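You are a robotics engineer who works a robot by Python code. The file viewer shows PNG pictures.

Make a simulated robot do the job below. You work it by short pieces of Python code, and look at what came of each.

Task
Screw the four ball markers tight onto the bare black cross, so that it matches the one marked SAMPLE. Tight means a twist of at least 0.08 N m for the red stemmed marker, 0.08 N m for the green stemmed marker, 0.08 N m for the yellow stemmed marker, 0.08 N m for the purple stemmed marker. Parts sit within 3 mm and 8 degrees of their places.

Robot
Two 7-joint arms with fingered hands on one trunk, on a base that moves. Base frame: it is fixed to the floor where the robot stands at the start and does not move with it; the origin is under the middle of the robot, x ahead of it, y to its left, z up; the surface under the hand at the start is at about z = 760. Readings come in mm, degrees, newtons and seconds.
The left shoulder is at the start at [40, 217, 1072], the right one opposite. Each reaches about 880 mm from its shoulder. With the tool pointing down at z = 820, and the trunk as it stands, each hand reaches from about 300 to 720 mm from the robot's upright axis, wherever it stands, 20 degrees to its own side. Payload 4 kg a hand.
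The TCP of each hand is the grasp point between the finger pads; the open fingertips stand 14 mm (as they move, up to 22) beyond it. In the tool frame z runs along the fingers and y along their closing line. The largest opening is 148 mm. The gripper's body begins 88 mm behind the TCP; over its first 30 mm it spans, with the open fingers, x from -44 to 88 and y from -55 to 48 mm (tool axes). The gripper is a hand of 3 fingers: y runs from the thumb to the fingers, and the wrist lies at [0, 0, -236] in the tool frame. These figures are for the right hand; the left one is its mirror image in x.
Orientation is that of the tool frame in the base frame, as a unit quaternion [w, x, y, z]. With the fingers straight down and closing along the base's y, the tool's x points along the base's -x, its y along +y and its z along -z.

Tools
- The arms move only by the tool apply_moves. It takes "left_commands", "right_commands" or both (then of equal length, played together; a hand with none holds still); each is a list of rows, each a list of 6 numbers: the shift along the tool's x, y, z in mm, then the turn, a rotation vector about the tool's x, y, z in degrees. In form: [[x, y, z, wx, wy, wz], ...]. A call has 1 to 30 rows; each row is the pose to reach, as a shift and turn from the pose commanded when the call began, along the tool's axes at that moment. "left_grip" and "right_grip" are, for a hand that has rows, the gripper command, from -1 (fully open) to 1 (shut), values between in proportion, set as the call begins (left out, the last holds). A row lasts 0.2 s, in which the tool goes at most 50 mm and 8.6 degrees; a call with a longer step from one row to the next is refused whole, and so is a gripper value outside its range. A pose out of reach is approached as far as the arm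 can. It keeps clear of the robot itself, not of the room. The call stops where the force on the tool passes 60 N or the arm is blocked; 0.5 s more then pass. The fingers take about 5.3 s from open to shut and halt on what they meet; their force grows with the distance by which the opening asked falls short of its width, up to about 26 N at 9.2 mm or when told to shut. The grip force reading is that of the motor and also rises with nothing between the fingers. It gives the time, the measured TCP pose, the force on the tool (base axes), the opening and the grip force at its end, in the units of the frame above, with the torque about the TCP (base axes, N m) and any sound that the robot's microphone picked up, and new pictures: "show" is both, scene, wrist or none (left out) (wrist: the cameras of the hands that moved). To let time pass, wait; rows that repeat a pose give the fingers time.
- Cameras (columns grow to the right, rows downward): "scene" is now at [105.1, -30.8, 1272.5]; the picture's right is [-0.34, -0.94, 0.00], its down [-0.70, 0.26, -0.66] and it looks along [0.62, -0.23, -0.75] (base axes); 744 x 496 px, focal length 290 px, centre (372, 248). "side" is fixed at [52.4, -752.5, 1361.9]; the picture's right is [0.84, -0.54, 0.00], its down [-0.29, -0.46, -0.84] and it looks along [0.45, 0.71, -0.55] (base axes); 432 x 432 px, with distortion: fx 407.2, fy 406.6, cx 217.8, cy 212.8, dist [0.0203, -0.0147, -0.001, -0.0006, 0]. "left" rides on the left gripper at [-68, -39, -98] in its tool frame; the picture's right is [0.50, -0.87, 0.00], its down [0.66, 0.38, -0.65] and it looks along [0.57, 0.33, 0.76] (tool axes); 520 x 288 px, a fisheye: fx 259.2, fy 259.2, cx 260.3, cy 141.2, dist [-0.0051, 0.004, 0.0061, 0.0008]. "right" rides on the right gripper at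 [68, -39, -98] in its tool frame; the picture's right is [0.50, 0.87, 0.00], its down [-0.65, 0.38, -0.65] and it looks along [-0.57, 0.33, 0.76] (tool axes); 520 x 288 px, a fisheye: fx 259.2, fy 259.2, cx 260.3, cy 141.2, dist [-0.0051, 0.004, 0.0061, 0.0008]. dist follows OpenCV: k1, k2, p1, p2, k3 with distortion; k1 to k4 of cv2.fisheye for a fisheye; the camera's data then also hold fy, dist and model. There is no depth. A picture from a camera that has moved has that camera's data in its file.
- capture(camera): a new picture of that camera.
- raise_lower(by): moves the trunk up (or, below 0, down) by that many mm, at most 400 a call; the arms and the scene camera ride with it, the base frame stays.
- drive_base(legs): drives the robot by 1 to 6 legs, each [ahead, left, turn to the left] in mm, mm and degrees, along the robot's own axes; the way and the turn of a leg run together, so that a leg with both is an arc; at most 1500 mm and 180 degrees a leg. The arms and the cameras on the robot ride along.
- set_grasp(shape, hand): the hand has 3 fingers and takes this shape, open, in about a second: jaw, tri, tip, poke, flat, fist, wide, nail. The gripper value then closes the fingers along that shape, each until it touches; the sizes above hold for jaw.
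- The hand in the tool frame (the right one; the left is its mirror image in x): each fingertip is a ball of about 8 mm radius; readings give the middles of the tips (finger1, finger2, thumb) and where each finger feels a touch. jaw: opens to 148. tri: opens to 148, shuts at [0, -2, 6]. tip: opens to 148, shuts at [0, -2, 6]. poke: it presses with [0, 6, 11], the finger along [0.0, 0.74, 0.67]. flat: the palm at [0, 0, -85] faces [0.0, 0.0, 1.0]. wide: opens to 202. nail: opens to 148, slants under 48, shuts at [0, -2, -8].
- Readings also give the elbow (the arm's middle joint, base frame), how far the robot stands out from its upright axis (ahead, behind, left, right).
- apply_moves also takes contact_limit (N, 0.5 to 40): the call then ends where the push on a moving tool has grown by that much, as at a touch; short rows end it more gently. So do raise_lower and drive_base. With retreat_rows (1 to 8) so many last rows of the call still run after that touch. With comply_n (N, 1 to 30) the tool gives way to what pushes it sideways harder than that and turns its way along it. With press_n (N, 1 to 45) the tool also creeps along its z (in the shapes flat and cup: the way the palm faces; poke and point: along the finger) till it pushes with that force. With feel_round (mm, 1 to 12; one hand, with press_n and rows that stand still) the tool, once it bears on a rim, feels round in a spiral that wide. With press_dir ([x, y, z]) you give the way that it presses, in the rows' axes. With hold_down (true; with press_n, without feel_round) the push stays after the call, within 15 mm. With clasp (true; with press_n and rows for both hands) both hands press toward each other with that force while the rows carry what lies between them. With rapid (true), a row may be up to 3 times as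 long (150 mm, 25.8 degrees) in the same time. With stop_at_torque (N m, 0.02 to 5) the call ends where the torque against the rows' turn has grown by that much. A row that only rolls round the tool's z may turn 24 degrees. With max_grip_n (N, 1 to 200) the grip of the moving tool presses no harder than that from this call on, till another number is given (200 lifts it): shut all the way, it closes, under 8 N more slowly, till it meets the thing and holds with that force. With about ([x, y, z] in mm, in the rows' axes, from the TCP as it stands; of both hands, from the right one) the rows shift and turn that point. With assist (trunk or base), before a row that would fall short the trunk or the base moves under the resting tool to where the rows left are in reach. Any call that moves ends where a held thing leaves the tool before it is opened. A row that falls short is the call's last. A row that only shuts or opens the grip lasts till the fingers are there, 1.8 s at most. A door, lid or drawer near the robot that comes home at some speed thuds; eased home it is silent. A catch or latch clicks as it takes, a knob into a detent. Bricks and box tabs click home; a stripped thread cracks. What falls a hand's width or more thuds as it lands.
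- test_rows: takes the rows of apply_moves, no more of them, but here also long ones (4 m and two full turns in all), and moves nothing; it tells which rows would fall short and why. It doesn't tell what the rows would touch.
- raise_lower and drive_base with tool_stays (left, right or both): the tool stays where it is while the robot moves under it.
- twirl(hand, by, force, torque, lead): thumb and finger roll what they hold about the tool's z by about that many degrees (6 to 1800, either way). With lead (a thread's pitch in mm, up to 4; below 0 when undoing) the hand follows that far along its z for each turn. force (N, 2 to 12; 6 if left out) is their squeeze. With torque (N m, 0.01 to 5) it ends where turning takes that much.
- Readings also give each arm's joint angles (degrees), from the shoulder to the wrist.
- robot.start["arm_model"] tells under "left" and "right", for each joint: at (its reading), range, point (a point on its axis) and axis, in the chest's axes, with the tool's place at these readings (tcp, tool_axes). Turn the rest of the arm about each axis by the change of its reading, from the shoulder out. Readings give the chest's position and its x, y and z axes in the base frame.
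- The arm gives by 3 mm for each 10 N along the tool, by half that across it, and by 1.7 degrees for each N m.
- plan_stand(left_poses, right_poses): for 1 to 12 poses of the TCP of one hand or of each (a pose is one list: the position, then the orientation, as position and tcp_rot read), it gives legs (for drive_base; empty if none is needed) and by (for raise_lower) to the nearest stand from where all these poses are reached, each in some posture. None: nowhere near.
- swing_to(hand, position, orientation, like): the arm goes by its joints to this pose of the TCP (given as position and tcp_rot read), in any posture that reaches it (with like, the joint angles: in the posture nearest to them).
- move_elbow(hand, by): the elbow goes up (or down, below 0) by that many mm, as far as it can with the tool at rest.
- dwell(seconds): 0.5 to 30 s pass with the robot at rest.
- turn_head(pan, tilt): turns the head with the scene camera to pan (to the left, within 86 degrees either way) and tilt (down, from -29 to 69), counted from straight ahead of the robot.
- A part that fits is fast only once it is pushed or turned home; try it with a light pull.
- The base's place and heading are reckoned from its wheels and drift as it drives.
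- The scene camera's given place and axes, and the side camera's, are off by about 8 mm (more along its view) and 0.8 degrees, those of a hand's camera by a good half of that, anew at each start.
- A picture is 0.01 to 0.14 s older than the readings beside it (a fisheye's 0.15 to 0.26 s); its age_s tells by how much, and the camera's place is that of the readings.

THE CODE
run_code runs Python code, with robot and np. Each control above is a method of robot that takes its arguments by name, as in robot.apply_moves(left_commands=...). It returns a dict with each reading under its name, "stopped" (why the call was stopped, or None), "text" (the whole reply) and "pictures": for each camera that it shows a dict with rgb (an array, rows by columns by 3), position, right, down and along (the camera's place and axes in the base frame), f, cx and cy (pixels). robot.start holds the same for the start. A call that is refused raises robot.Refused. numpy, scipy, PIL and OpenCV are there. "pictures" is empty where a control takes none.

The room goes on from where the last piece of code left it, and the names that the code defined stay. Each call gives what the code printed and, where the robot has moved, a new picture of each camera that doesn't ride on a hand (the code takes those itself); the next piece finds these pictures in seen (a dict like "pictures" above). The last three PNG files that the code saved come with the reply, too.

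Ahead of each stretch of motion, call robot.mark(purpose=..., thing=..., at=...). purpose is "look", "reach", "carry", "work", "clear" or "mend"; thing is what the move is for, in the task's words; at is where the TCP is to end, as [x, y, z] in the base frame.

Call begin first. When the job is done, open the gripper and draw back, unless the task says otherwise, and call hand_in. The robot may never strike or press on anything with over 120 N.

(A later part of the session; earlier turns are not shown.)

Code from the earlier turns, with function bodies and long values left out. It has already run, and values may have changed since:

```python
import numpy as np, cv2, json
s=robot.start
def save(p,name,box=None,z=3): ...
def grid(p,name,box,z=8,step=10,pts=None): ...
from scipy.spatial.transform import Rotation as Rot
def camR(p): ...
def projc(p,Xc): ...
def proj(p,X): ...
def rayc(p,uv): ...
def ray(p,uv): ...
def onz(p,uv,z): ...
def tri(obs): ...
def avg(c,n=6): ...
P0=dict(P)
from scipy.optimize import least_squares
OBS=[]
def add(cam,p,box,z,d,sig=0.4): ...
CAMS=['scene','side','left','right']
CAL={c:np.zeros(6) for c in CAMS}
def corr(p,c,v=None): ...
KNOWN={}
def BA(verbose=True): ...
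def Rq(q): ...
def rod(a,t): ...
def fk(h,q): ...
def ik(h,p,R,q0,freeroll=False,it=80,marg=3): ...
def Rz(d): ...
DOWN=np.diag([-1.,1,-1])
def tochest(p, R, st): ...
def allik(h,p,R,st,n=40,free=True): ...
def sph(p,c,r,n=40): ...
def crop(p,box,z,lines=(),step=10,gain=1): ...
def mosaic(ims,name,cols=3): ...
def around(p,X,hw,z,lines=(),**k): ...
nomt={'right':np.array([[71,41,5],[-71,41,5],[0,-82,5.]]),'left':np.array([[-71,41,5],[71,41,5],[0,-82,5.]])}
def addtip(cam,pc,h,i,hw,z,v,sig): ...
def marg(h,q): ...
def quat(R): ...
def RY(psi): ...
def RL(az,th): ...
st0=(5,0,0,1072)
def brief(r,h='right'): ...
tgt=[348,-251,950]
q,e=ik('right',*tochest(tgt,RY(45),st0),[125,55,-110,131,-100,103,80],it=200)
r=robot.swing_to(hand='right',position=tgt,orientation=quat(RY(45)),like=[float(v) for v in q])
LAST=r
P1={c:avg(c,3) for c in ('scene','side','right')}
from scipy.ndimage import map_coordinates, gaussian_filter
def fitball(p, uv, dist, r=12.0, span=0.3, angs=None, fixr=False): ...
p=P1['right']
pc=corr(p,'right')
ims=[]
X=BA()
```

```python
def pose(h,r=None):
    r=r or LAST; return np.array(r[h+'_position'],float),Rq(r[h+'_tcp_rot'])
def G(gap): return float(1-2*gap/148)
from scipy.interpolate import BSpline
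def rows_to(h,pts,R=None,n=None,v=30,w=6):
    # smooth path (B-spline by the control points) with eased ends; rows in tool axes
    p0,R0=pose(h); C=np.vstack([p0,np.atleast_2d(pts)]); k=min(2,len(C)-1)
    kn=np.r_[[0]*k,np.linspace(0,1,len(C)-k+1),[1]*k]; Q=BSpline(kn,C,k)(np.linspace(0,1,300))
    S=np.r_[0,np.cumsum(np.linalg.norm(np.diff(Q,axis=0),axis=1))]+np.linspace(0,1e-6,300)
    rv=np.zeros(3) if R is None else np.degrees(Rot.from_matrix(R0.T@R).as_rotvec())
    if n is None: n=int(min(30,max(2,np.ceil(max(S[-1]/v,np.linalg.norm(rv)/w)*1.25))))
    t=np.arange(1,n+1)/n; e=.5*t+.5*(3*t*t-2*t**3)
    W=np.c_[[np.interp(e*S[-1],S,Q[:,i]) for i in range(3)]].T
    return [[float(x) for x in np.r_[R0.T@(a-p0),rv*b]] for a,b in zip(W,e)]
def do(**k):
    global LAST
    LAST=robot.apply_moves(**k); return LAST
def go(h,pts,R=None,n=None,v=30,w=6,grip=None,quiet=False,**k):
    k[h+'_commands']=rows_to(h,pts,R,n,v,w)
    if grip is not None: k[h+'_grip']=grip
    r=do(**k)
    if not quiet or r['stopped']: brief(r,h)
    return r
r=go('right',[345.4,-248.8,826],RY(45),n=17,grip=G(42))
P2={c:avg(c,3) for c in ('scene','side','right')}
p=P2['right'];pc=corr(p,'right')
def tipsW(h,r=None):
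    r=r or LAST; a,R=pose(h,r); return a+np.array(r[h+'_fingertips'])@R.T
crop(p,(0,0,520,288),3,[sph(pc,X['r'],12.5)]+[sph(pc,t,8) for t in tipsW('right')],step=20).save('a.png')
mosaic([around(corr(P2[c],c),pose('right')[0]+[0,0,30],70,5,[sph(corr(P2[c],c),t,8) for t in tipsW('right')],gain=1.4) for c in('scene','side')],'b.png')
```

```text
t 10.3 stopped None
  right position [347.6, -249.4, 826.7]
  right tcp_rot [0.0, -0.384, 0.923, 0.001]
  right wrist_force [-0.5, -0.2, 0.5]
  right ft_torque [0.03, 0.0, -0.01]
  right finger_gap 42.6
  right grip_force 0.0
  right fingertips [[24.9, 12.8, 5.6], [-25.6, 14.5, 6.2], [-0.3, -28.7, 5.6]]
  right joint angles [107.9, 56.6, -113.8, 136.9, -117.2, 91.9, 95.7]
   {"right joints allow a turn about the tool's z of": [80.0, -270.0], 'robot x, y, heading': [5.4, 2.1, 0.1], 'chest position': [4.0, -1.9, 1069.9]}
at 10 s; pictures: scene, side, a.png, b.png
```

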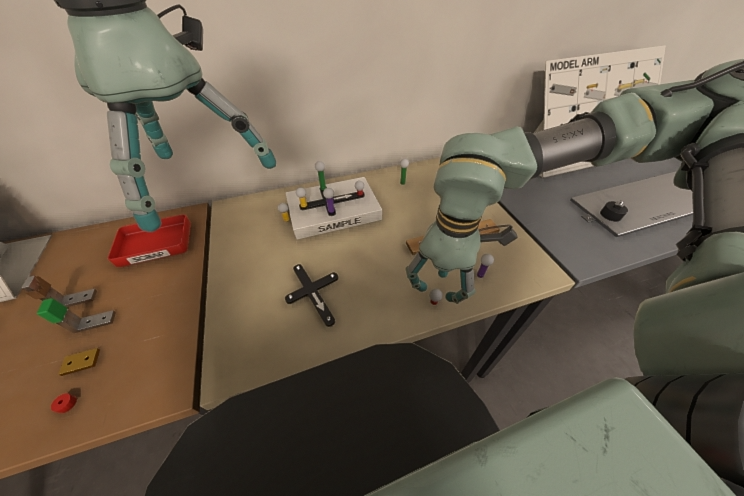

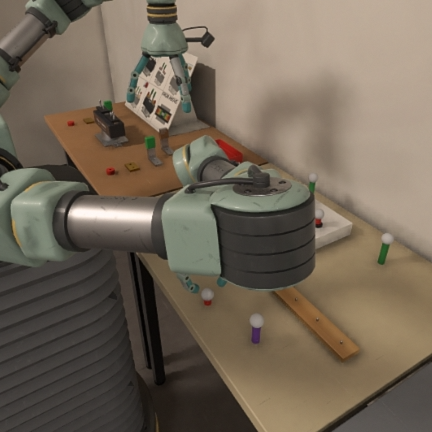

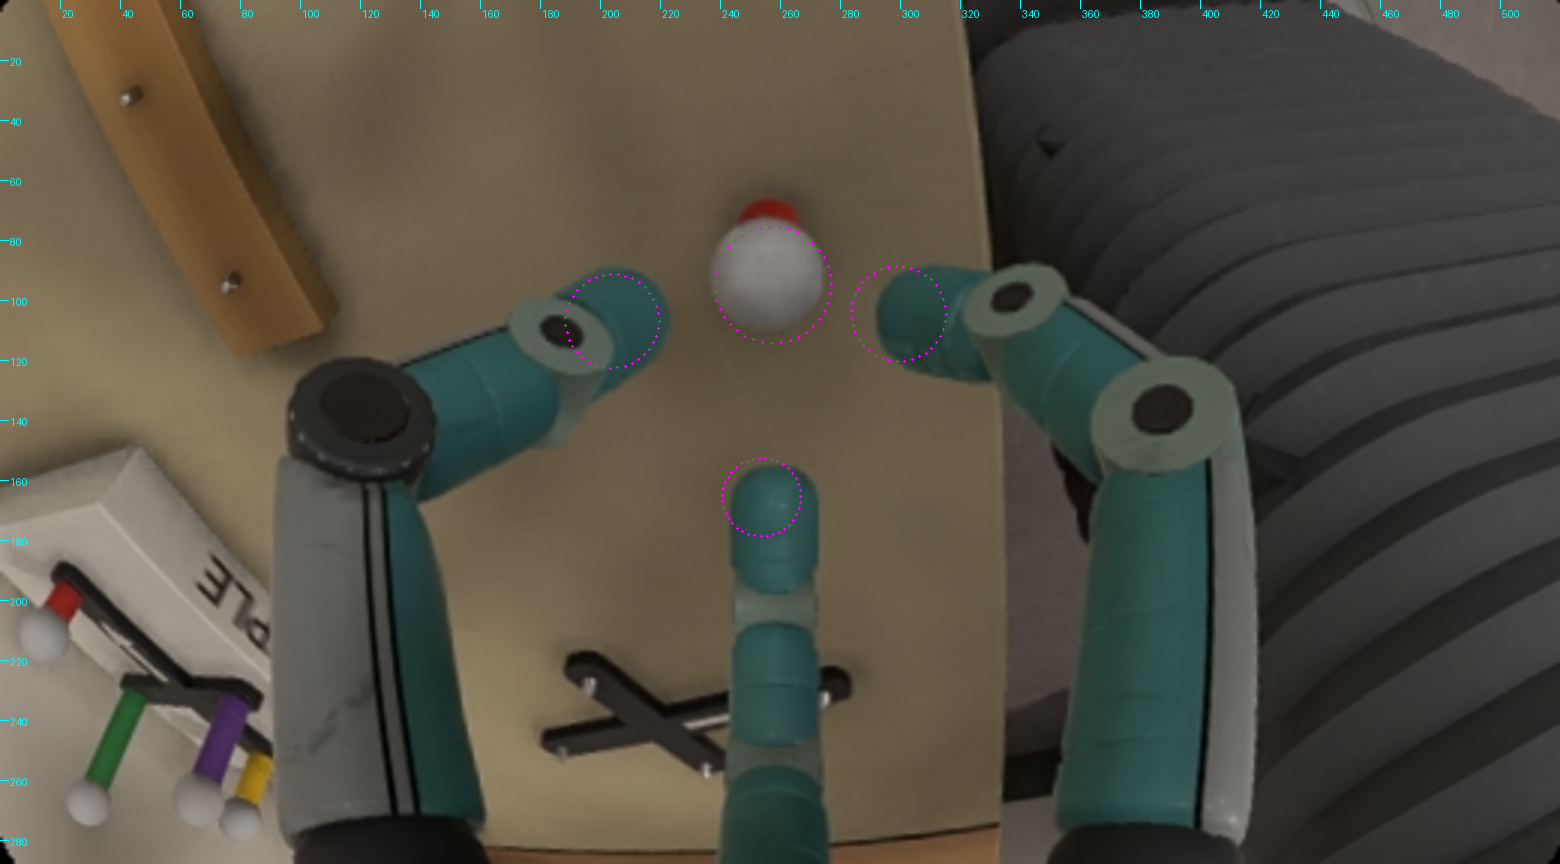

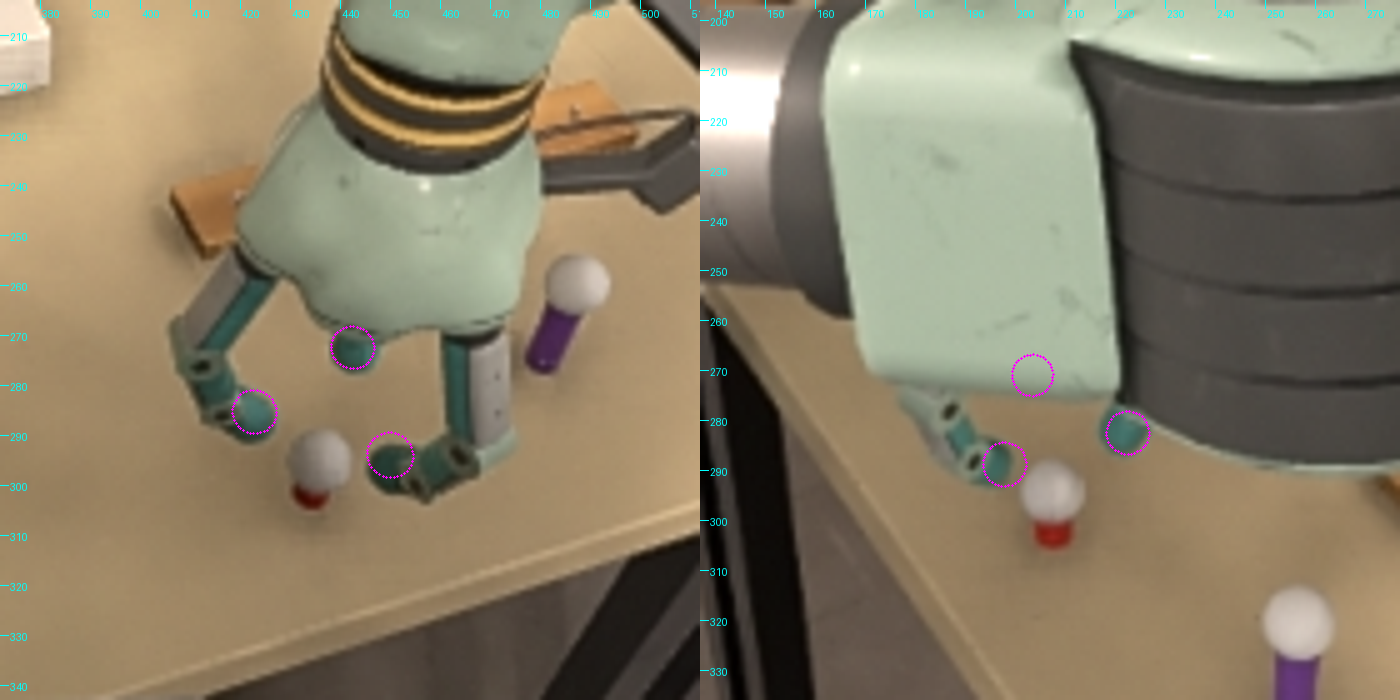

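```python
r=robot.capture(camera='right'); print(r['text'])
p2=avg('right',3); print(p2['position'],p['position'],p2['along'],p['along'],p2['age_s'])
for pp in (p,p2):
    print(fitball(pp,(256,91),170,12.5)[:2])
pc=corr(p2,'right')
crop(p2,(150,50,370,200),7,[sph(pc,X['r'],12.5)]+[sph(pc,t,8) for t in tipsW('right')],step=20,gain=1.4).save('a.png')
a,R=pose('right'); print((p2['position']-a)@R, (camR(p2).T@R).round(4).tolist())
a,R=pose('right',s); print((P0['right']['position']-a)@R, (camR(P0['right']).T@R).round(4).tolist())
```

```text
taken
[ 325.7 -324.9  925.6] [ 325.7 -324.9  925.6] [ 0.17  0.63 -0.76] [ 0.17  0.63 -0.76] 0.219
(array([255.62,  91.51]), np.float64(170.65900668651804))
(array([255.62,  91.49]), np.float64(170.5503897647471))
[ 68.91 -37.5  -99.02] [[0.5012, 0.8654, 0.0031], [-0.6535, 0.3807, -0.6542], [-0.5673, 0.3259, 0.7563]]
[ 68.29 -39.61 -97.24] [[0.5012, 0.8653, 0.0003], [-0.6548, 0.3795, -0.6537], [-0.5657, 0.3274, 0.7568]]
at 10 s; pictures: a.png
```

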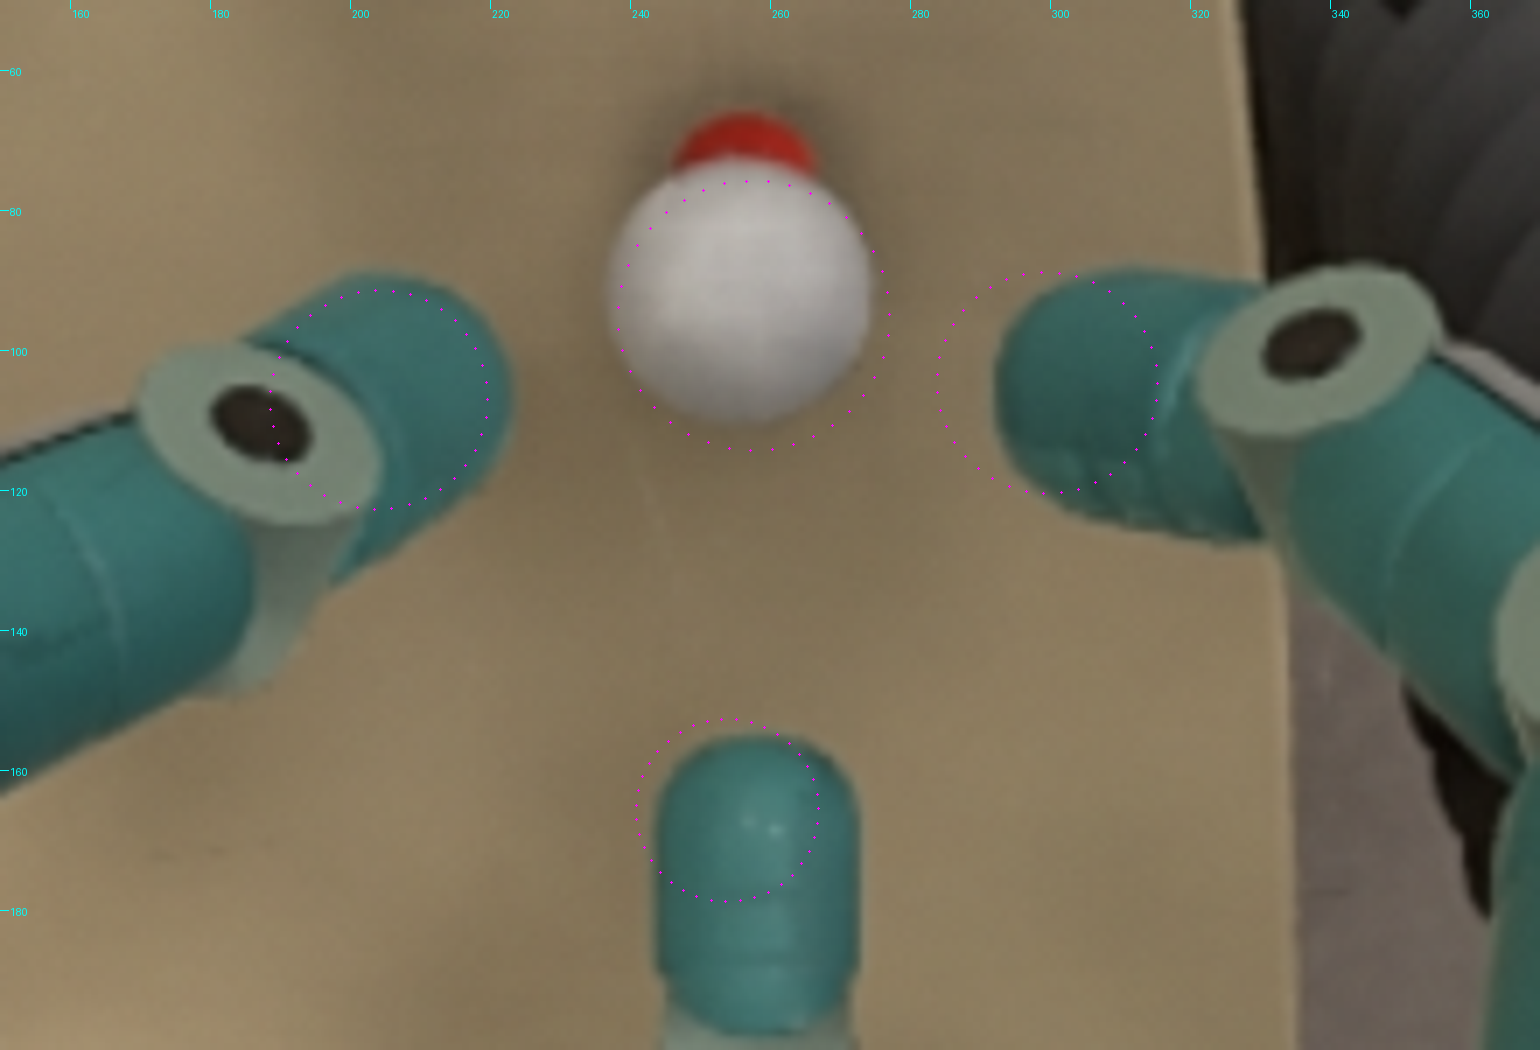

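```python
for PP in (P0,P1,P2): print(PP['scene']['position'],PP['scene']['along'].round(4).tolist())
Rct=np.array([[0.5,0.866,0],[-0.6545,0.3779,-0.6548],[-0.5671,0.3274,0.7558]]).T
for PP,R in ((P0,RY(0)),(P1,RY(45)),(P2,RY(45))):
    q=PP['right']; Rt=camR(q)@Rct.T
    print(q['position']-R@np.array([68,-39.3,-98]),np.degrees(Rot.from_matrix(Rt@R.T).as_rotvec()))
pl=avg('left',2); print(pl['position'],P0['left']['position'],pl['along'].round(4).tolist(),P0['left']['along'].round(4).tolist())
def shift(a,b,box):
    f=lambda p:np.log(np.asarray(p['rgb'],float)[box[1]:box[3],box[0]:box[2]].mean(2)+5).astype(np.float32)
    return cv2.findTransformECC(f(a),f(b),np.eye(2,3,dtype=np.float32),cv2.MOTION_TRANSLATION)[1][:,2]
print(shift(P0['left'],pl,(180,0,380,110)),shift(P0['scene'],P1['scene'],(270,150,390,335)),shift(P0['scene'],P2['scene'],(270,150,390,335)))
```

```text
[ 105.1  -30.8 1272.5] [0.6236, -0.228, -0.7478]
[ 105.6  -30.6 1272.4] [0.6233, -0.2281, -0.748]
[ 105.7  -30.7 1270.8] [0.6232, -0.228, -0.7481]
[ 368.4 -371.1 1059.7] [0.05 0.18 0.08]
[ 348.09 -250.33  950.8 ] [-0.01  0.14 -0.16]
[ 345.99 -249.03  827.6 ] [ 0.02 -0.11  0.25]
[ 517.5   24.5 1172.6] [ 517.3   24.9 1172.9] [-0.5674, 0.3305, -0.7542] [-0.5666, 0.3297, -0.7551]
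[-0.08 -0.29] [0.03 0.01] [-0.1  -0.44]
at 10 s; pictures: none, as the robot has not moved
```

```python
CMD={'right':[np.array([346.2,-249.1,826.6]),RY(45)@(Rq([0,-.381,.924,.001]).T@RY(45))],'left':[np.array([448.6,64.2,1075.6]),DOWN.copy()]}
def pose(h,r=None):
    if r is None: return CMD[h][0].copy(),CMD[h][1].copy()
    return np.array(r[h+'_position'],float),Rq(r[h+'_tcp_rot'])
def orth(M): u,_,v=np.linalg.svd(M); return u@v
RCT={'right':orth(Rct)}; Mx=np.diag([-1.,1,1]); RCT['left']=Mx@RCT['right']@Mx
TCT={'right':np.array([68,-39.3,-98]),'left':np.array([-68,-39.3,-98])}
def toolcam(p,h):
    q=dict(p); q['position']=TCT[h]; q['right'],q['down'],q['along']=RCT[h].T; return q
def campose(p,h):
    R=orth(camR(p))@RCT[h].T; return p['position']-R@TCT[h],R
p=P2['right']; pc=corr(p,'right'); ims=[]
for n,uv in dict(r=(256,91),Sr=(15,211),Sg=(29.5,268),Sp=(66,267),Sy=(80,273)).items():
    L=np.linalg.norm(X[n]-pc['position']); u,D,E=fitball(p,uv,L,12.5); print(n,u,D,L)
    ims.append(crop(p,(round(u[0])-24,round(u[1])-24,round(u[0])+24,round(u[1])+24),8,[E,u]))
    OBS.append(('right',p,n,u,.4))
mosaic(ims,'a.png')
crop(p,(175,208,290,265),13,[proj(pc,[X[k] for k in ('sr','sg','sy','sp','at','ab')])],gain=1.5).save('b.png')
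```

```text
r [255.62  91.51] 170.64250267518327 168.01926080981545
Sr [ 14.95 211.46] 417.75582258089173 389.64488164497925
Sg [ 29.56 267.48] 491.1187008624772 463.37226476695696
Sp [ 66.22 266.48] 398.75130801598783 389.3667794961929
Sy [ 80.2  273.39] 523.9918378809094 457.80344606884853
at 10 s; pictures: a.png, b.png
```

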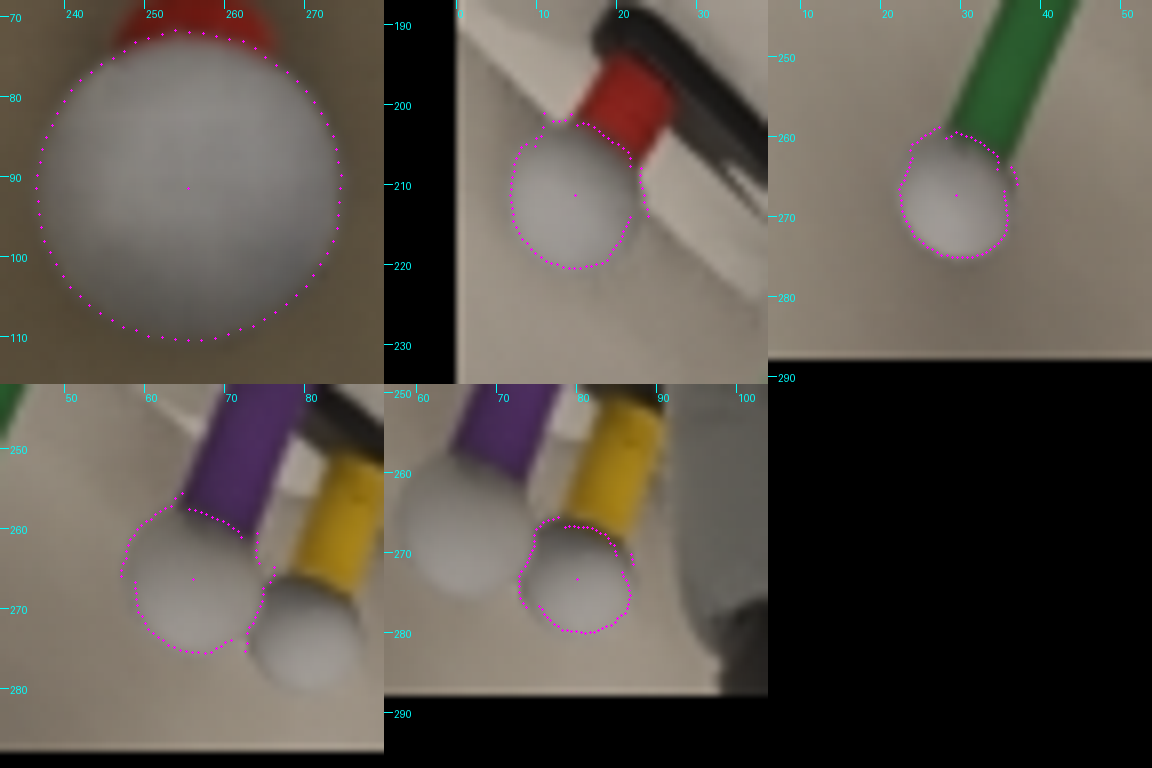

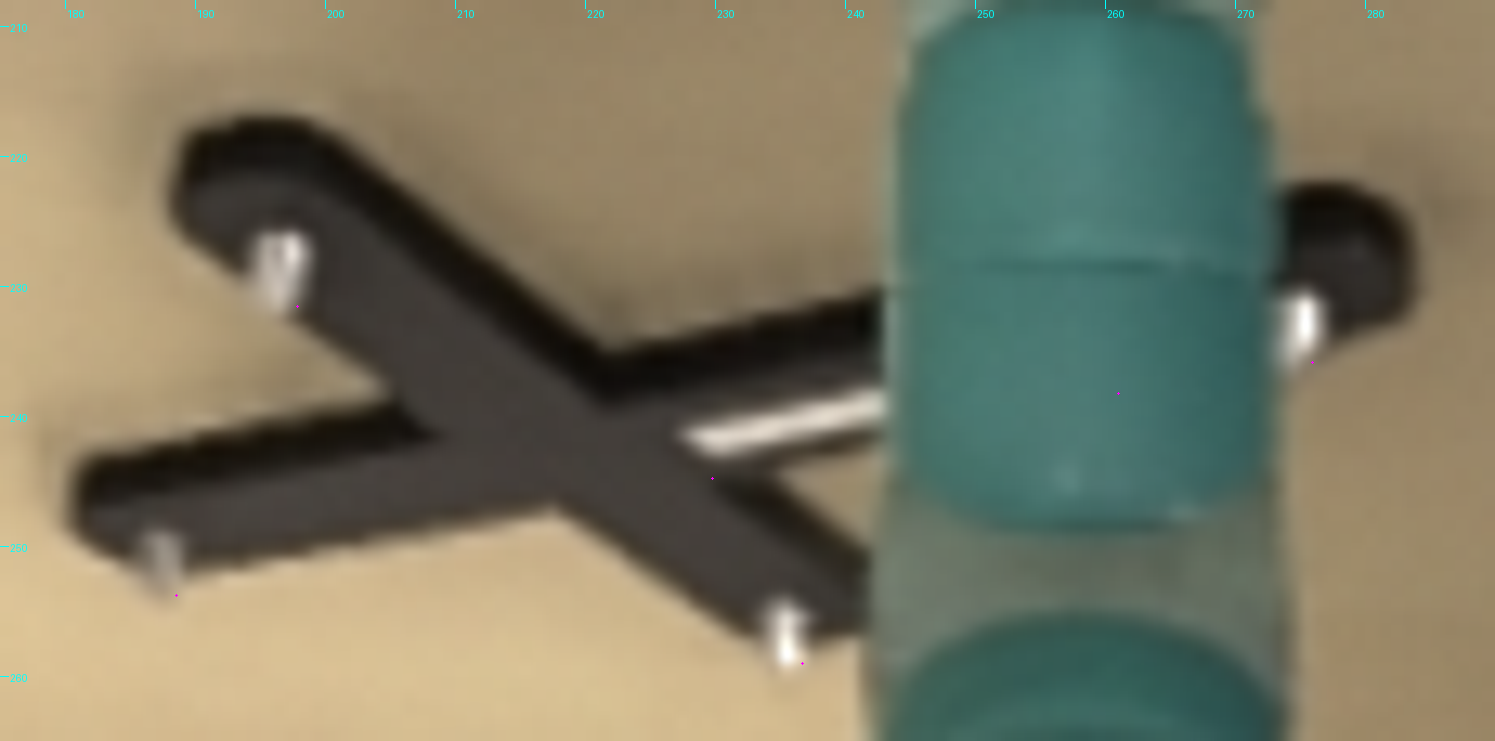

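```python
add('right',p,(175,208),13,dict(sg=(279,268),sr=(1298,329),sy=(161,560),sp=(786,634),ab=(695,443)))
add('right',p,(0,0),3,dict(k1=(231,283),k2=(130,98),bFRb=(138,447),bFR=(112,491)),.6)
# convert to stations
ST={0:P0,1:P1,2:P2}
def stof(c,pp):
    for k,PP in ST.items():
        if PP.get(c) is pp: return k
O2=[]  # (station, cam, point, uv, sig); point: name or (hand, toolxyz)
for c,pp,n,uv,sig in OBS:
    if n in KNOWN: n=(n[:-1],nomt[n[:-1]][int(n[-1])])
    O2.append((stof(c,pp),c,n,uv,sig))
def add2(k,c,box,z,items,sig=.4):
    for n,v in (items.items() if isinstance(items,dict) else items): O2.append((k,c,n,np.array([box[0]+v[0]/z,box[1]+v[1]/z]),sig))
U3=np.array([[.866,.5,0],[-.866,.5,0],[0,-1,0]])
tv=U3*29.8+[0,0,5.3]
add2(2,'right',(150,50),7,[(('right',tv[0]),(1118,398)),(('right',tv[1]),(757,835)),(('right',tv[2]),(391,396))],1.2)
RNG=[(1,'right','r',270.37*12.5/12,2.5),(2,'right','r',170.6,1.)]
ZP=[('bFRb',760,2),('bFLb',760,2)]
def BA2(verbose=True,show=None):
    global TP,X
    names=sorted({o[2] for o in O2 if isinstance(o[2],str)})
    keys=sorted({(o[0],o[1]) for o in O2 if o[1] in TCT}|{(o[0],o[2][0]) for o in O2 if not isinstance(o[2],str)})
    nom={k:campose(ST[k[0]][k[1]],k[1]) for k in keys}
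    n0=25+6*len(keys)
    def unpack(x):
        tp={}
        for i,k in enumerate(keys):
            v=x[25+6*i:31+6*i]; a,R=nom[k]; R2=Rot.from_rotvec(np.radians(v[3:])).as_matrix()@R
            tp[k]=(a+v[:3]+(R2-R)@np.array([0,0,200.]),R2)
        return tp,{n:x[n0+3*i:n0+3*i+3] for i,n in enumerate(names)}
    groups={}
    for o in O2: groups.setdefault(o[:2],[]).append(o)
    def f(x):
        tp,XX=unpack(x); r=[]
        for i,c in enumerate(CAMS): r.append(x[6*i:6*i+6]/(np.array([5,5,8,.5,.5,.5])*(1 if i<2 else .6)))
        r.append([x[24]/.03]); r.append(x[25:n0]/np.tile([1.,1.,1.,.3,.3,.3],len(keys)))
        cams={};ro=[]
        for (k,c),os_ in groups.items():
            i=CAMS.index(c); pp=ST[k][c]
            if c in TCT:
                a,R=tp[(k,c)]; pp=dict(pp); pp['position']=a+R@TCT[c]; pp['right'],pp['down'],pp['along']=(R@RCT[c]).T
            pp=corr(pp,c,x[6*i:6*i+6]); cams[(k,c)]=pp
            W=[XX[o[2]] if isinstance(o[2],str) else tp[(k,o[2][0])][0]+tp[(k,o[2][0])][1]@o[2][1] for o in os_]
            ro.append(((proj(pp,np.array(W))-np.array([o[3] for o in os_]))/np.array([o[4] for o in os_])[:,None]).ravel())
        for k,c,n,D,sg in RNG: r.append([(np.linalg.norm(XX[n]-cams[(k,c)]['position'])-D*(1+x[24]))/sg])
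        for n,z,sg in ZP: r.append([(XX[n][2]-z)/sg])
        for grp in (['bBL','bBR','bFL','bFR'],['k1','k2','k3','k4'],['sr','sg','sy','sp']):
            zz=np.array([XX[n][2] for n in grp]); r.append((zz-zz.mean())/.5)
        return np.concatenate(ro+r)
    x0=np.r_[np.concatenate([CAL[c] for c in CAMS]),0,np.zeros(6*len(keys)),np.ravel([X[n] for n in names])]
    sol=least_squares(f,x0,loss='soft_l1',f_scale=2)
    for i,c in enumerate(CAMS): CAL[c]=sol.x[6*i:6*i+6]
    TP,XX=unpack(sol.x); X.update(XX)
    sd=np.sqrt(np.diag(np.linalg.inv(sol.jac.T@sol.jac)))
    for i,c in enumerate(CAMS): print(c,CAL[c],sd[6*i:6*i+6])
    print('ball r',12.5*(1+sol.x[24]))
    for i,k in enumerate(keys): print(k,TP[k][0],sol.x[25+6*i:31+6*i])
    for i,n in enumerate(names):
        if show is None or n in show: print(n,X[n],sd[n0+3*i:n0+3*i+3])
    oo=[o for g in groups.values() for o in g]; res=f(sol.x)[:2*len(oo)].reshape(-1,2); print('rms',res.std())
    for o,r in zip(oo,res):
        if np.linalg.norm(r)>2 or not isinstance(o[2],str) and o[1]=='right': print('  res',o[:3],r*o[4])
BA2()
a,R=TP[(2,'right')]; print('red in tool',(X['r']-a)@R)
```

```text
scene [ 1.36  4.33  0.47  0.07 -0.19  0.43] [1.97 1.4  1.36 0.16 0.2  0.14]
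side [ 0.46  2.11 11.98 -0.32  0.09  0.63] [2.21 2.01 2.36 0.14 0.17 0.16]
left [-1.28  1.44  2.35 -0.16 -0.01 -0.1 ] [0.88 0.72 0.84 0.24 0.25 0.22]
right [ 1.68 -2.11 -7.49  0.2  -0.12 -0.01] [0.54 0.52 0.72 0.17 0.18 0.16]
ball r 12.476476363774013
(0, 'left') [ 448.43   63.56 1074.97] [-0.48 -0.49 -0.01 -0.13  0.13 -0.04]
(0, 'right') [ 368.53 -369.48 1059.54] [ 0.1   1.16  0.03  0.08 -0.11 -0.05]
(1, 'right') [ 348.5  -251.62  949.69] [ 0.71 -0.59 -1.06 -0.18  0.08 -0.02]
(2, 'right') [ 346.06 -249.43  829.46] [-0.24 -0.01  1.8  -0.14 -0.13  0.02]
Sg [ 735.01 -124.28  868.59] [2.12 1.55 1.35]
Sp [ 642.18 -120.75  853.77] [1.78 1.41 1.24]
Sr [ 680.92 -207.55  826.3 ] [1.93 1.41 1.35]
Sy [685.42 -62.41 840.57] [2.01 1.59 1.4 ]
ab [449.09 -27.36 766.49] [1.38 1.39 1.34]
at [401.72 -37.92 767.23] [1.35 1.38 1.44]
bBL [765.32 -28.28 792.28] [2.56 1.93 1.47]
bBR [ 758.55 -247.15  792.18] [2.33 1.6  1.45]
bFL [617.52 -24.13 792.4 ] [1.81 1.66 1.42]
bFLb [617.63 -23.61 759.25] [1.9  1.64 1.42]
bFR [ 610.36 -241.28  791.95] [1.71 1.36 1.42]
bFRb [ 610.89 -241.91  760.12] [1.83 1.38 1.33]
g [ 733.26 -356.82  826.02] [2.38 1.58 1.76]
k1 [ 492.67 -288.22  773.88] [1.38 1.16 1.27]
k2 [ 490.97 -348.06  773.93] [1.43 1.19 1.28]
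k3 [ 488.81 -407.69  773.92] [1.5  1.28 1.31]
k4 [ 486.61 -467.5   773.88] [1.56 1.36 1.32]
p [ 371.7  -375.02  812.71] [1.22 1.13 1.34]
r [ 347.88 -250.58  784.06] [1.06 1.05 1.26]
sg [474.78 -75.11 769.36] [1.37 1.25 1.22]
sp [454.09  16.8  769.31] [1.42 1.43 1.25]
sr [380.59 -42.72 769.31] [1.23 1.28 1.21]
sy [522.12 -11.2  769.14] [1.55 1.44 1.25]
y [698.65 -12.16 797.49] [2.32 1.83 1.82]
rms 0.7694244120359509
  res (0, 'right', ('right', array([71., 41.,  5.]))) [-1.23 -0.31]
  res (0, 'right', ('right', array([-71.,  41.,   5.]))) [0.9  0.07]
  res (0, 'right', ('right', array([  0., -82.,   5.]))) [ 0.99 -1.03]
  res (2, 'right', 'bFR') [-4.01  3.82]
  res (2, 'right', ('right', array([25.81, 14.9 ,  5.3 ]))) [-0.53  0.37]
  res (2, 'right', ('right', array([-25.81,  14.9 ,   5.3 ]))) [-0.01 -0.19]
  res (2, 'right', ('right', array([  0. , -29.8,   5.3]))) [0.26 0.76]
red in tool [-0.39 -1.9  45.41]
at 10 s; pictures: none, as the robot has not moved
```

```python
O2=[o for o in O2 if not(o[0]==2 and isinstance(o[2],str) and o[2]=='bFR')]
def do(**k):
    global LAST
    LAST=robot.apply_moves(**k)
    for h in('left','right'):
        if h+'_commands' in k:
            if LAST['stopped'] or 'press_n' in k or 'comply_n' in k:
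                CMD[h]=list(pose(h,LAST))
            else:
                w=np.array(k[h+'_commands'][-1],float); a,R=CMD[h]
                CMD[h]=[a+R@w[:3],R@Rot.from_rotvec(np.radians(w[3:])).as_matrix()]
    return LAST
def hc(h='right',n=3):
    p=avg(h,n); return p,corr(toolcam(p,h),h)
def ballT(pt,guess,**k):
    g=np.array(guess,float); u,D,E=fitball(pt,proj(pt,g)[0],np.linalg.norm(g-pt['position']),12.5,**k)
    return pt['position']+ray(pt,u)*D,E
a,R=pose('right')
r=go('right',[a+R@[-.4,-1.9,15],a+R@[-.4,-1.9,38.4]],n=6,grip=G(35))
p,pt=hc(); b,E=ballT(pt,[0,0,7],span=.15); print(b)
crop(pt,(170,60,350,190),7,[E,sph(pt,np.array([0,0,7.]),12.5,12)]+[sph(pt,np.array(t),8) for t in r['right_fingertips']],gain=1.3).save('a.png')
```

```text
t 11.9 stopped None
  right position [348.1, -249.9, 787.0]
  right tcp_rot [-0.001, -0.384, 0.923, 0.001]
  right wrist_force [0.8, 0.6, -0.7]
  right ft_torque [-0.01, -0.05, 0.01]
  right finger_gap 36.1
  right grip_force 0.1
  right fingertips [[22.2, 11.4, 5.6], [-21.4, 13.4, 6.1], [0.3, -25.1, 5.0]]
  right joint angles [101.9, 56.3, -115.7, 135.9, -123.1, 88.5, 98.0]
   {"right joints allow a turn about the tool's z of": [80.0, -280.0], 'robot x, y, heading': [5.4, 2.1, 0.1], 'chest position': [4.0, -1.9, 1069.9]}
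[-0.22 -0.05  6.32]
at 12 s; pictures: scene, side, a.png
```

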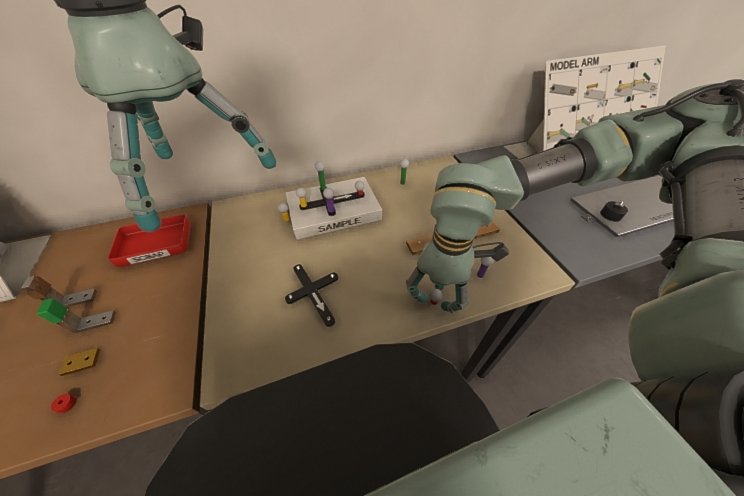

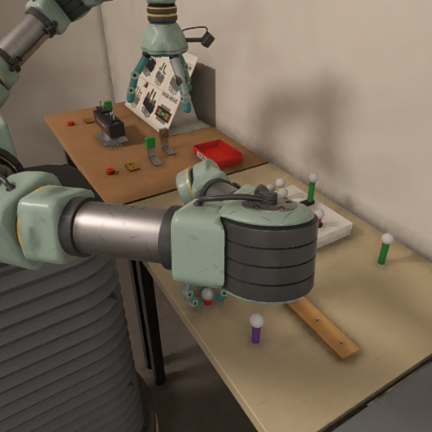

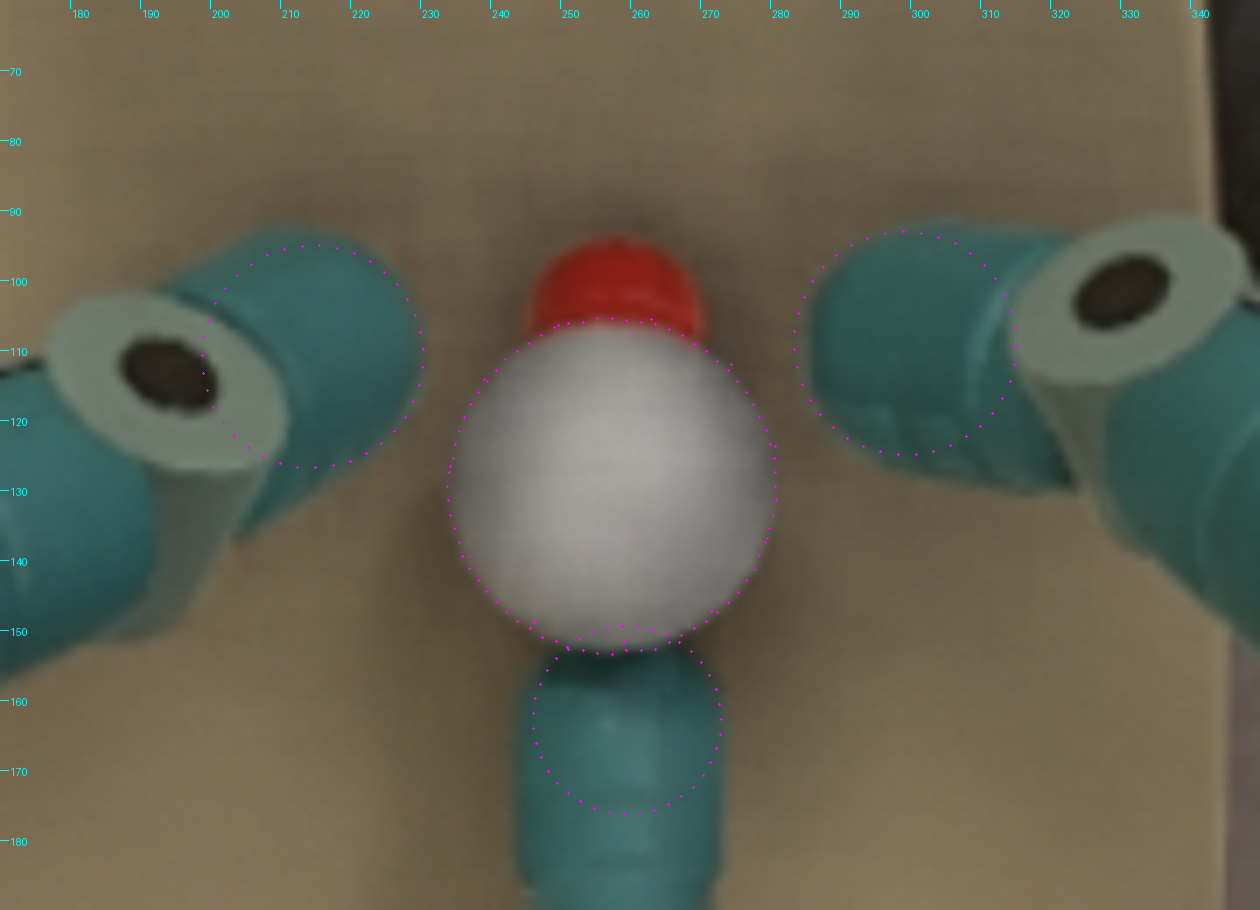

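```python
def circ(c,r,ax=(0,0,1),n=36):
    ax=np.array(ax,float);ax/=np.linalg.norm(ax);a=np.cross(ax,[1,0,0]);a/=np.linalg.norm(a);b=np.cross(ax,a);t=np.linspace(0,2*np.pi,n,endpoint=False)
    return c+r*(np.outer(np.cos(t),a)+np.outer(np.sin(t),b))
def stemfit(pt,b,L,rs=7.,guess=None,freeR=False,span=4):
    # outline of the stem's foot (the half toward the camera) -> foot centre in the plane L below the ball's centre
    im=np.asarray(pt['rgb'],float)+4; ch=np.log(im)
    c=np.array(b+[0,0,L]) if guess is None else np.array(guess,float); r=rs
    for it in range(3):
        az=np.arctan2(*(pt['position']-c)[[1,0]]); E=[]
        for t in az+np.radians(np.arange(-85,86,5)):
            k=r+np.linspace(-span,span,81); W=c+np.outer(k,[np.cos(t),np.sin(t),0]); u=proj(pt,W)-.5
            v=np.array([map_coordinates(im[:,:,j],[u[:,1],u[:,0]],order=1,mode='nearest') for j in range(3)]).T
            st=np.linalg.norm(u[1]-u[0]); g=gaussian_filter(v,(0.6/st,0),order=(1,0))
            E.append(W[np.argmax(np.linalg.norm(g,axis=1)[3:-3])+3])
        E=np.array(E)
        so=least_squares(lambda x:np.linalg.norm(E[:,:2]-x[:2],axis=1)-(x[2] if freeR else rs),[c[0],c[1],r],loss='cauchy',f_scale=.2)
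        c[:2]=so.x[:2]; r=so.x[2] if freeR else rs; span=1.5
    return c,r,proj(pt,E)
for L in (24,25,26): print(L,stemfit(pt,b,L,freeR=True)[:2])
pre_r=(pt,b)
r=do(right_commands=[[0]*6],right_grip=1,max_grip_n=12); brief(r)
p,pt=hc(); b,E=ballT(pt,[0,0,7],span=.15); c,rs,E2=stemfit(pt,b,25,freeR=True); print(b,c,rs)
crop(pt,(170,60,350,190),7,[E,E2]+[sph(pt,np.array(t),8) for t in r['right_fingertips']],gain=1.3).save('a.png')
```

```text
24 (array([-0.01, -0.07, 30.32]), np.float64(7.241205354274317))
25 (array([-0.58,  0.25, 31.32]), np.float64(7.304933751888605))
26 (array([-1.14,  0.56, 32.32]), np.float64(7.357621518672382))
t 13.5 stopped None
  right position [348.0, -249.9, 787.1]
  right tcp_rot [0.0, -0.384, 0.923, 0.001]
  right wrist_force [0.0, -0.3, -0.6]
  right ft_torque [-0.01, -0.01, 0.02]
  right finger_gap 22.0
  right grip_force 8.4
  right fingertips [[15.9, 9.0, 4.3], [-14.2, 9.0, 5.0], [0.1, -18.0, 5.2]]
  right joint angles [101.9, 56.3, -115.7, 135.9, -123.1, 88.5, 98.0]
   {'left_mean force': [-0.07, -0.06, -0.04], 'right_mean force': [0.02, 0.03, 0.08], 'right_touch': [[10.7, 5.9, 3.7], [-10.0, 5.7, 3.9], [-0.2, -12.4, 3.8]], "right joints allow a turn about the tool's z of": [80.0, -280.0], 'robot x, y, heading': [5.4, 2.1, 0.1], 'chest position': [3.9, -1.9, 1069.9]}
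[-2.23  1.77  6.03] [-3.27  2.   31.03] 7.567498941387879
at 14 s; pictures: scene, side, a.png
```

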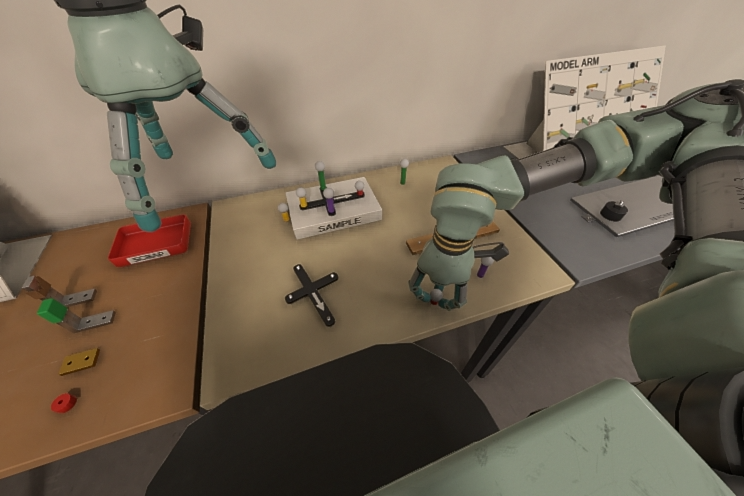

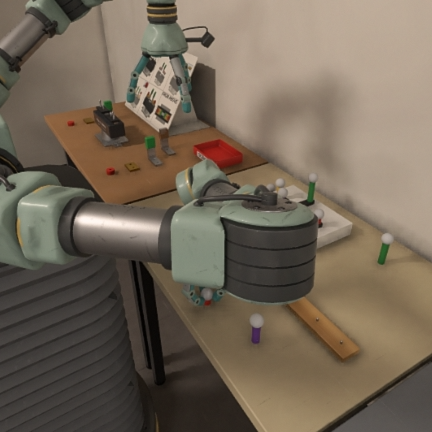

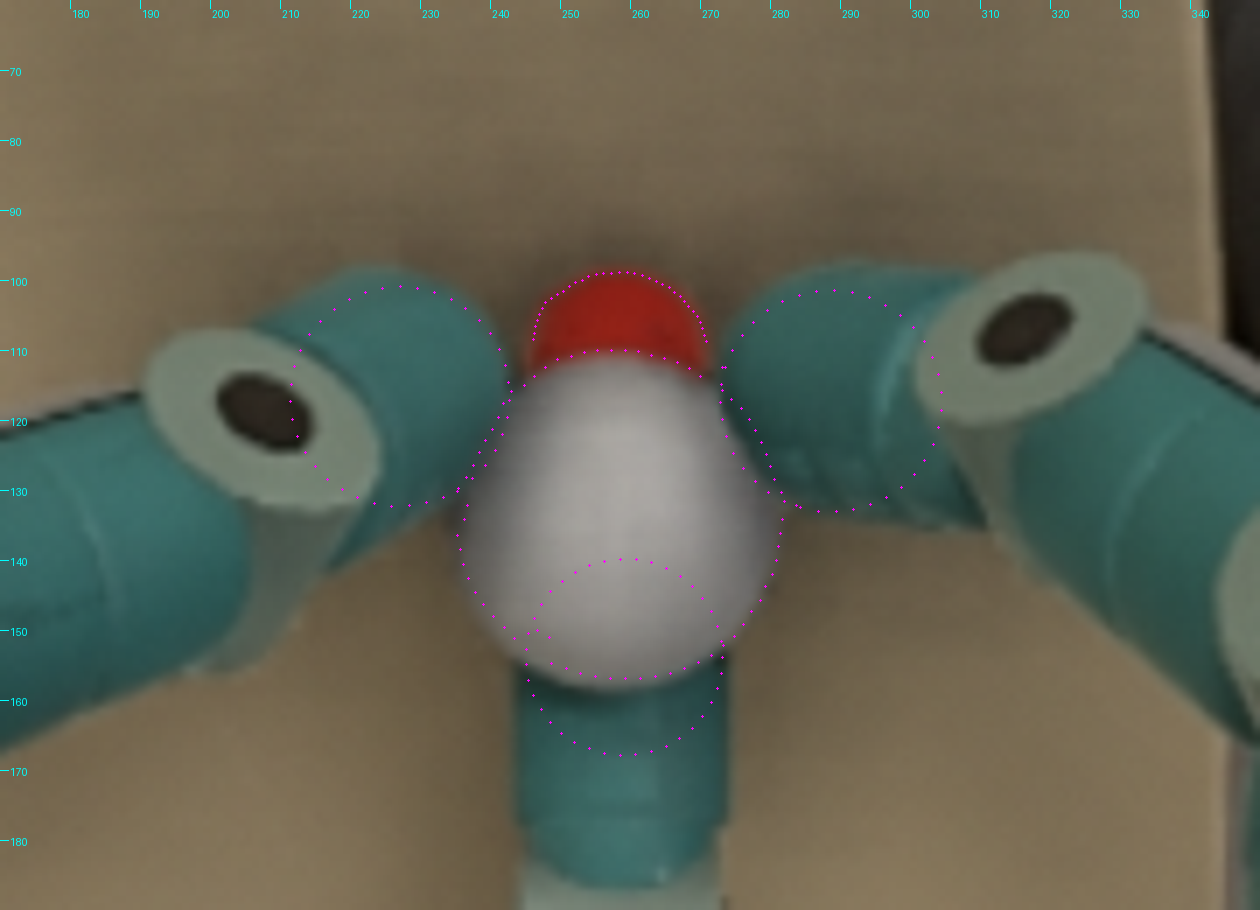

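```python
def cap(pt,uv,i,off=9.5):
    u=U3[i]; n=np.cross([0,0,1],u); n*=np.sign(n@pt['position']); d=ray(pt,uv); o=pt['position']
    W=o+d*(off-n@o)/(n@d); return np.array([W@u,W[2]])
print('open',cap(pt,(411.3,76),0),cap(pt,(423.5,135.5),0))
print('42',cap(pt,(337.3,99),0),cap(pt,(387.7,136.3),0))
print('22',cap(pt,(316.4,107),0))
HELD=np.r_[np.arange(10,171,5),np.arange(240,301,5)]
b,E=ballT(pt,[0,0,3],span=.12,angs=HELD); c,rs,E2=stemfit(pt,b,24.5,7.27); print(b,c)
robot.mark(purpose='carry',thing='red stemmed marker',at=[381,-43,797])
a,R=pose('right')
r=go('right',[a+[0,0,75]],n=5)
p,pt=hc(); b,E=ballT(pt,[0,0,3],span=.12,angs=HELD); c,rs,E2=stemfit(pt,b,24.5,7.27); print(b,c)
crop(pt,(0,0,520,288),3,[E,E2],step=20).save('a.png')
```

```text
open [ 76.75 -17.68] [ 65.67 -48.44]
42 [ 44.34 -11.67] [ 55.06 -42.54]
22 [ 34.72 -10.82]
[ 0.09 -0.03  1.87] [-0.52  0.47 26.37]
t 14.9 stopped stopped in row 5 (right hand): the held thing left the tool; the commanded pose is now the measured one
  right position [347.9, -251.4, 860.8]
  right tcp_rot [0.0, -0.384, 0.923, 0.001]
  right wrist_force [-0.7, 0.5, 0.4]
  right ft_torque [0.04, 0.05, 0.0]
  right finger_gap 0.0
  right grip_force 1.9
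  right fingertips [[7.8, 4.5, 6.4], [-6.4, 4.6, 6.6], [0.2, -8.5, 6.5]]
  right joint angles [112.5, 57.2, -111.7, 136.5, -112.5, 95.3, 92.4]
   {"right joints allow a turn about the tool's z of": [80.0, -270.0], 'robot x, y, heading': [5.4, 2.1, 0.1], 'chest position': [4.2, -1.3, 1070.6], 'heard': 'thud', 'stopped in row 5 (right hand)': 'the held thing left the tool; the commanded pose is now the measured one'}
[ 6.58 -4.38 -7.46] [ 6.58 -5.75 17.04]
at 15 s; pictures: scene, side, a.png
```

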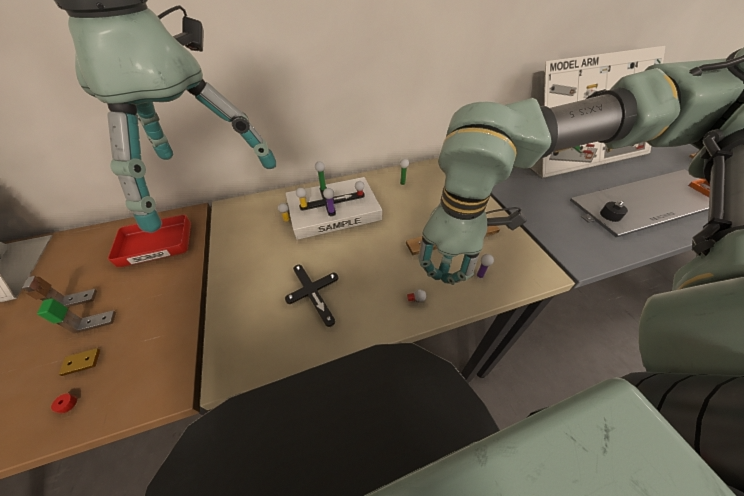

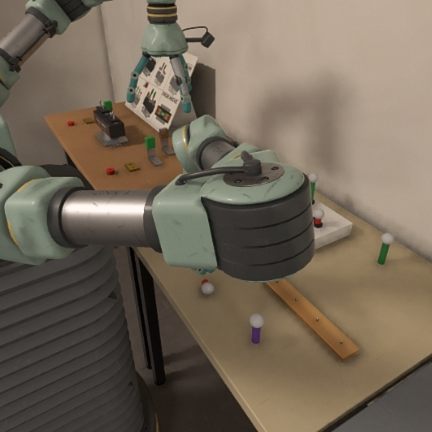

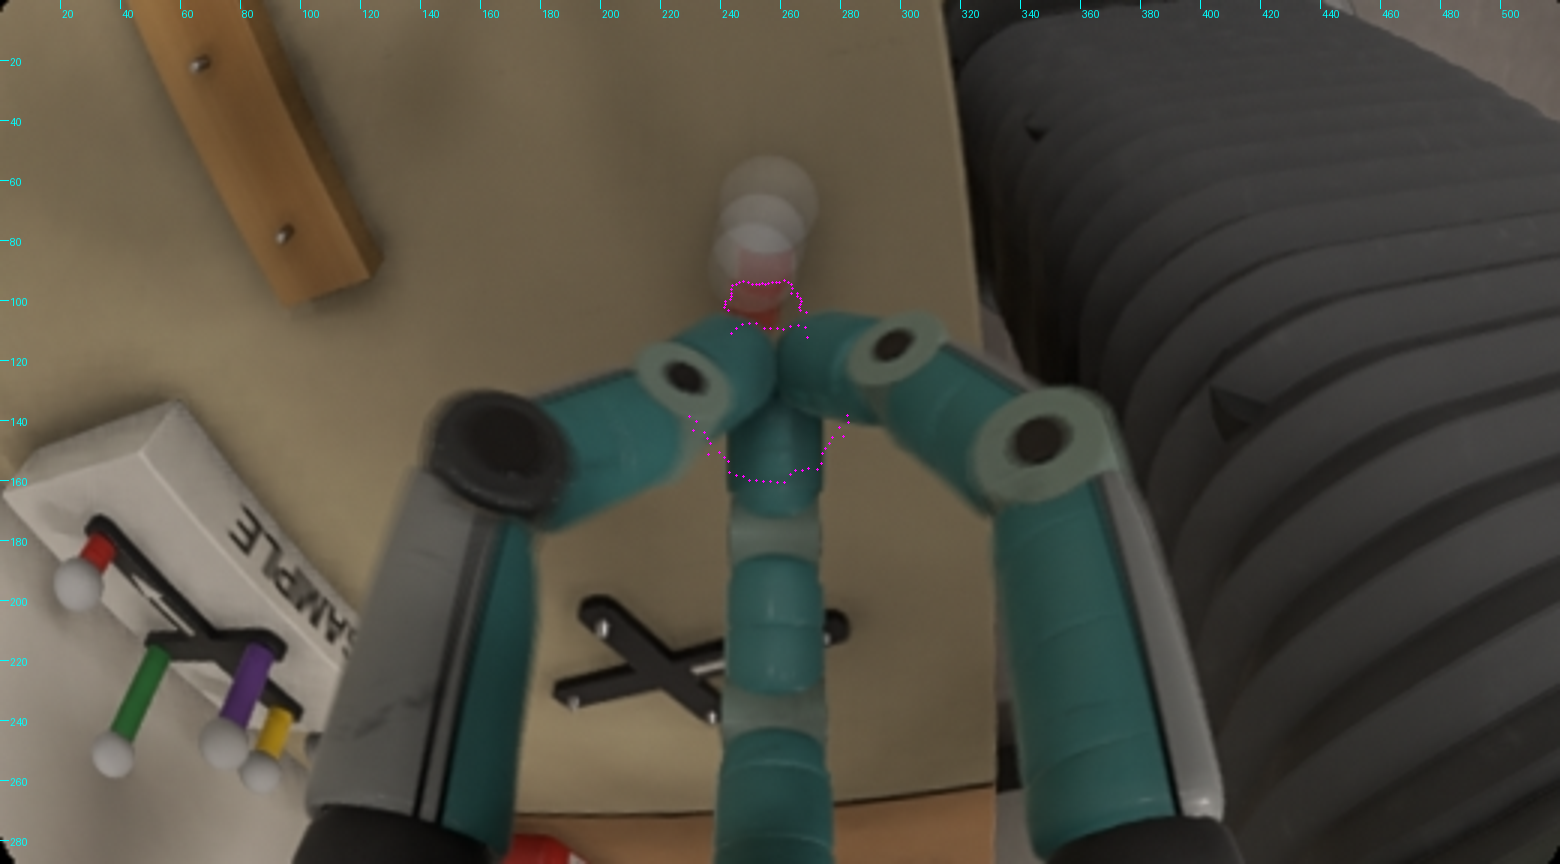

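```python
P3={c:avg(c,3) for c in ('scene','side','right','left')}
p=P3['right']; pt=corr(toolcam(p,'right'),'right'); pc=corr(p,'right')
CMD['right']=[(CMD['right'][0]+campose(p,'right')[0])/2,CMD['right'][1]]; print(CMD['right'][0])
crop(p,(200,30,320,130),9,gain=1.3).save('a.png')
mosaic([around(corr(P3[c],c),np.array([355,-230,770.]),25,14,gain=1.4) for c in('scene','side')],'b.png')
print('shut',cap(pt,(298,114.5),0),cap(pt,(346,146.5),0))
```

```text
[ 347.73 -251.53  861.34]
shut [ 26.   -10.33] [ 40.67 -39.37]
at 15 s; pictures: a.png, b.png
```

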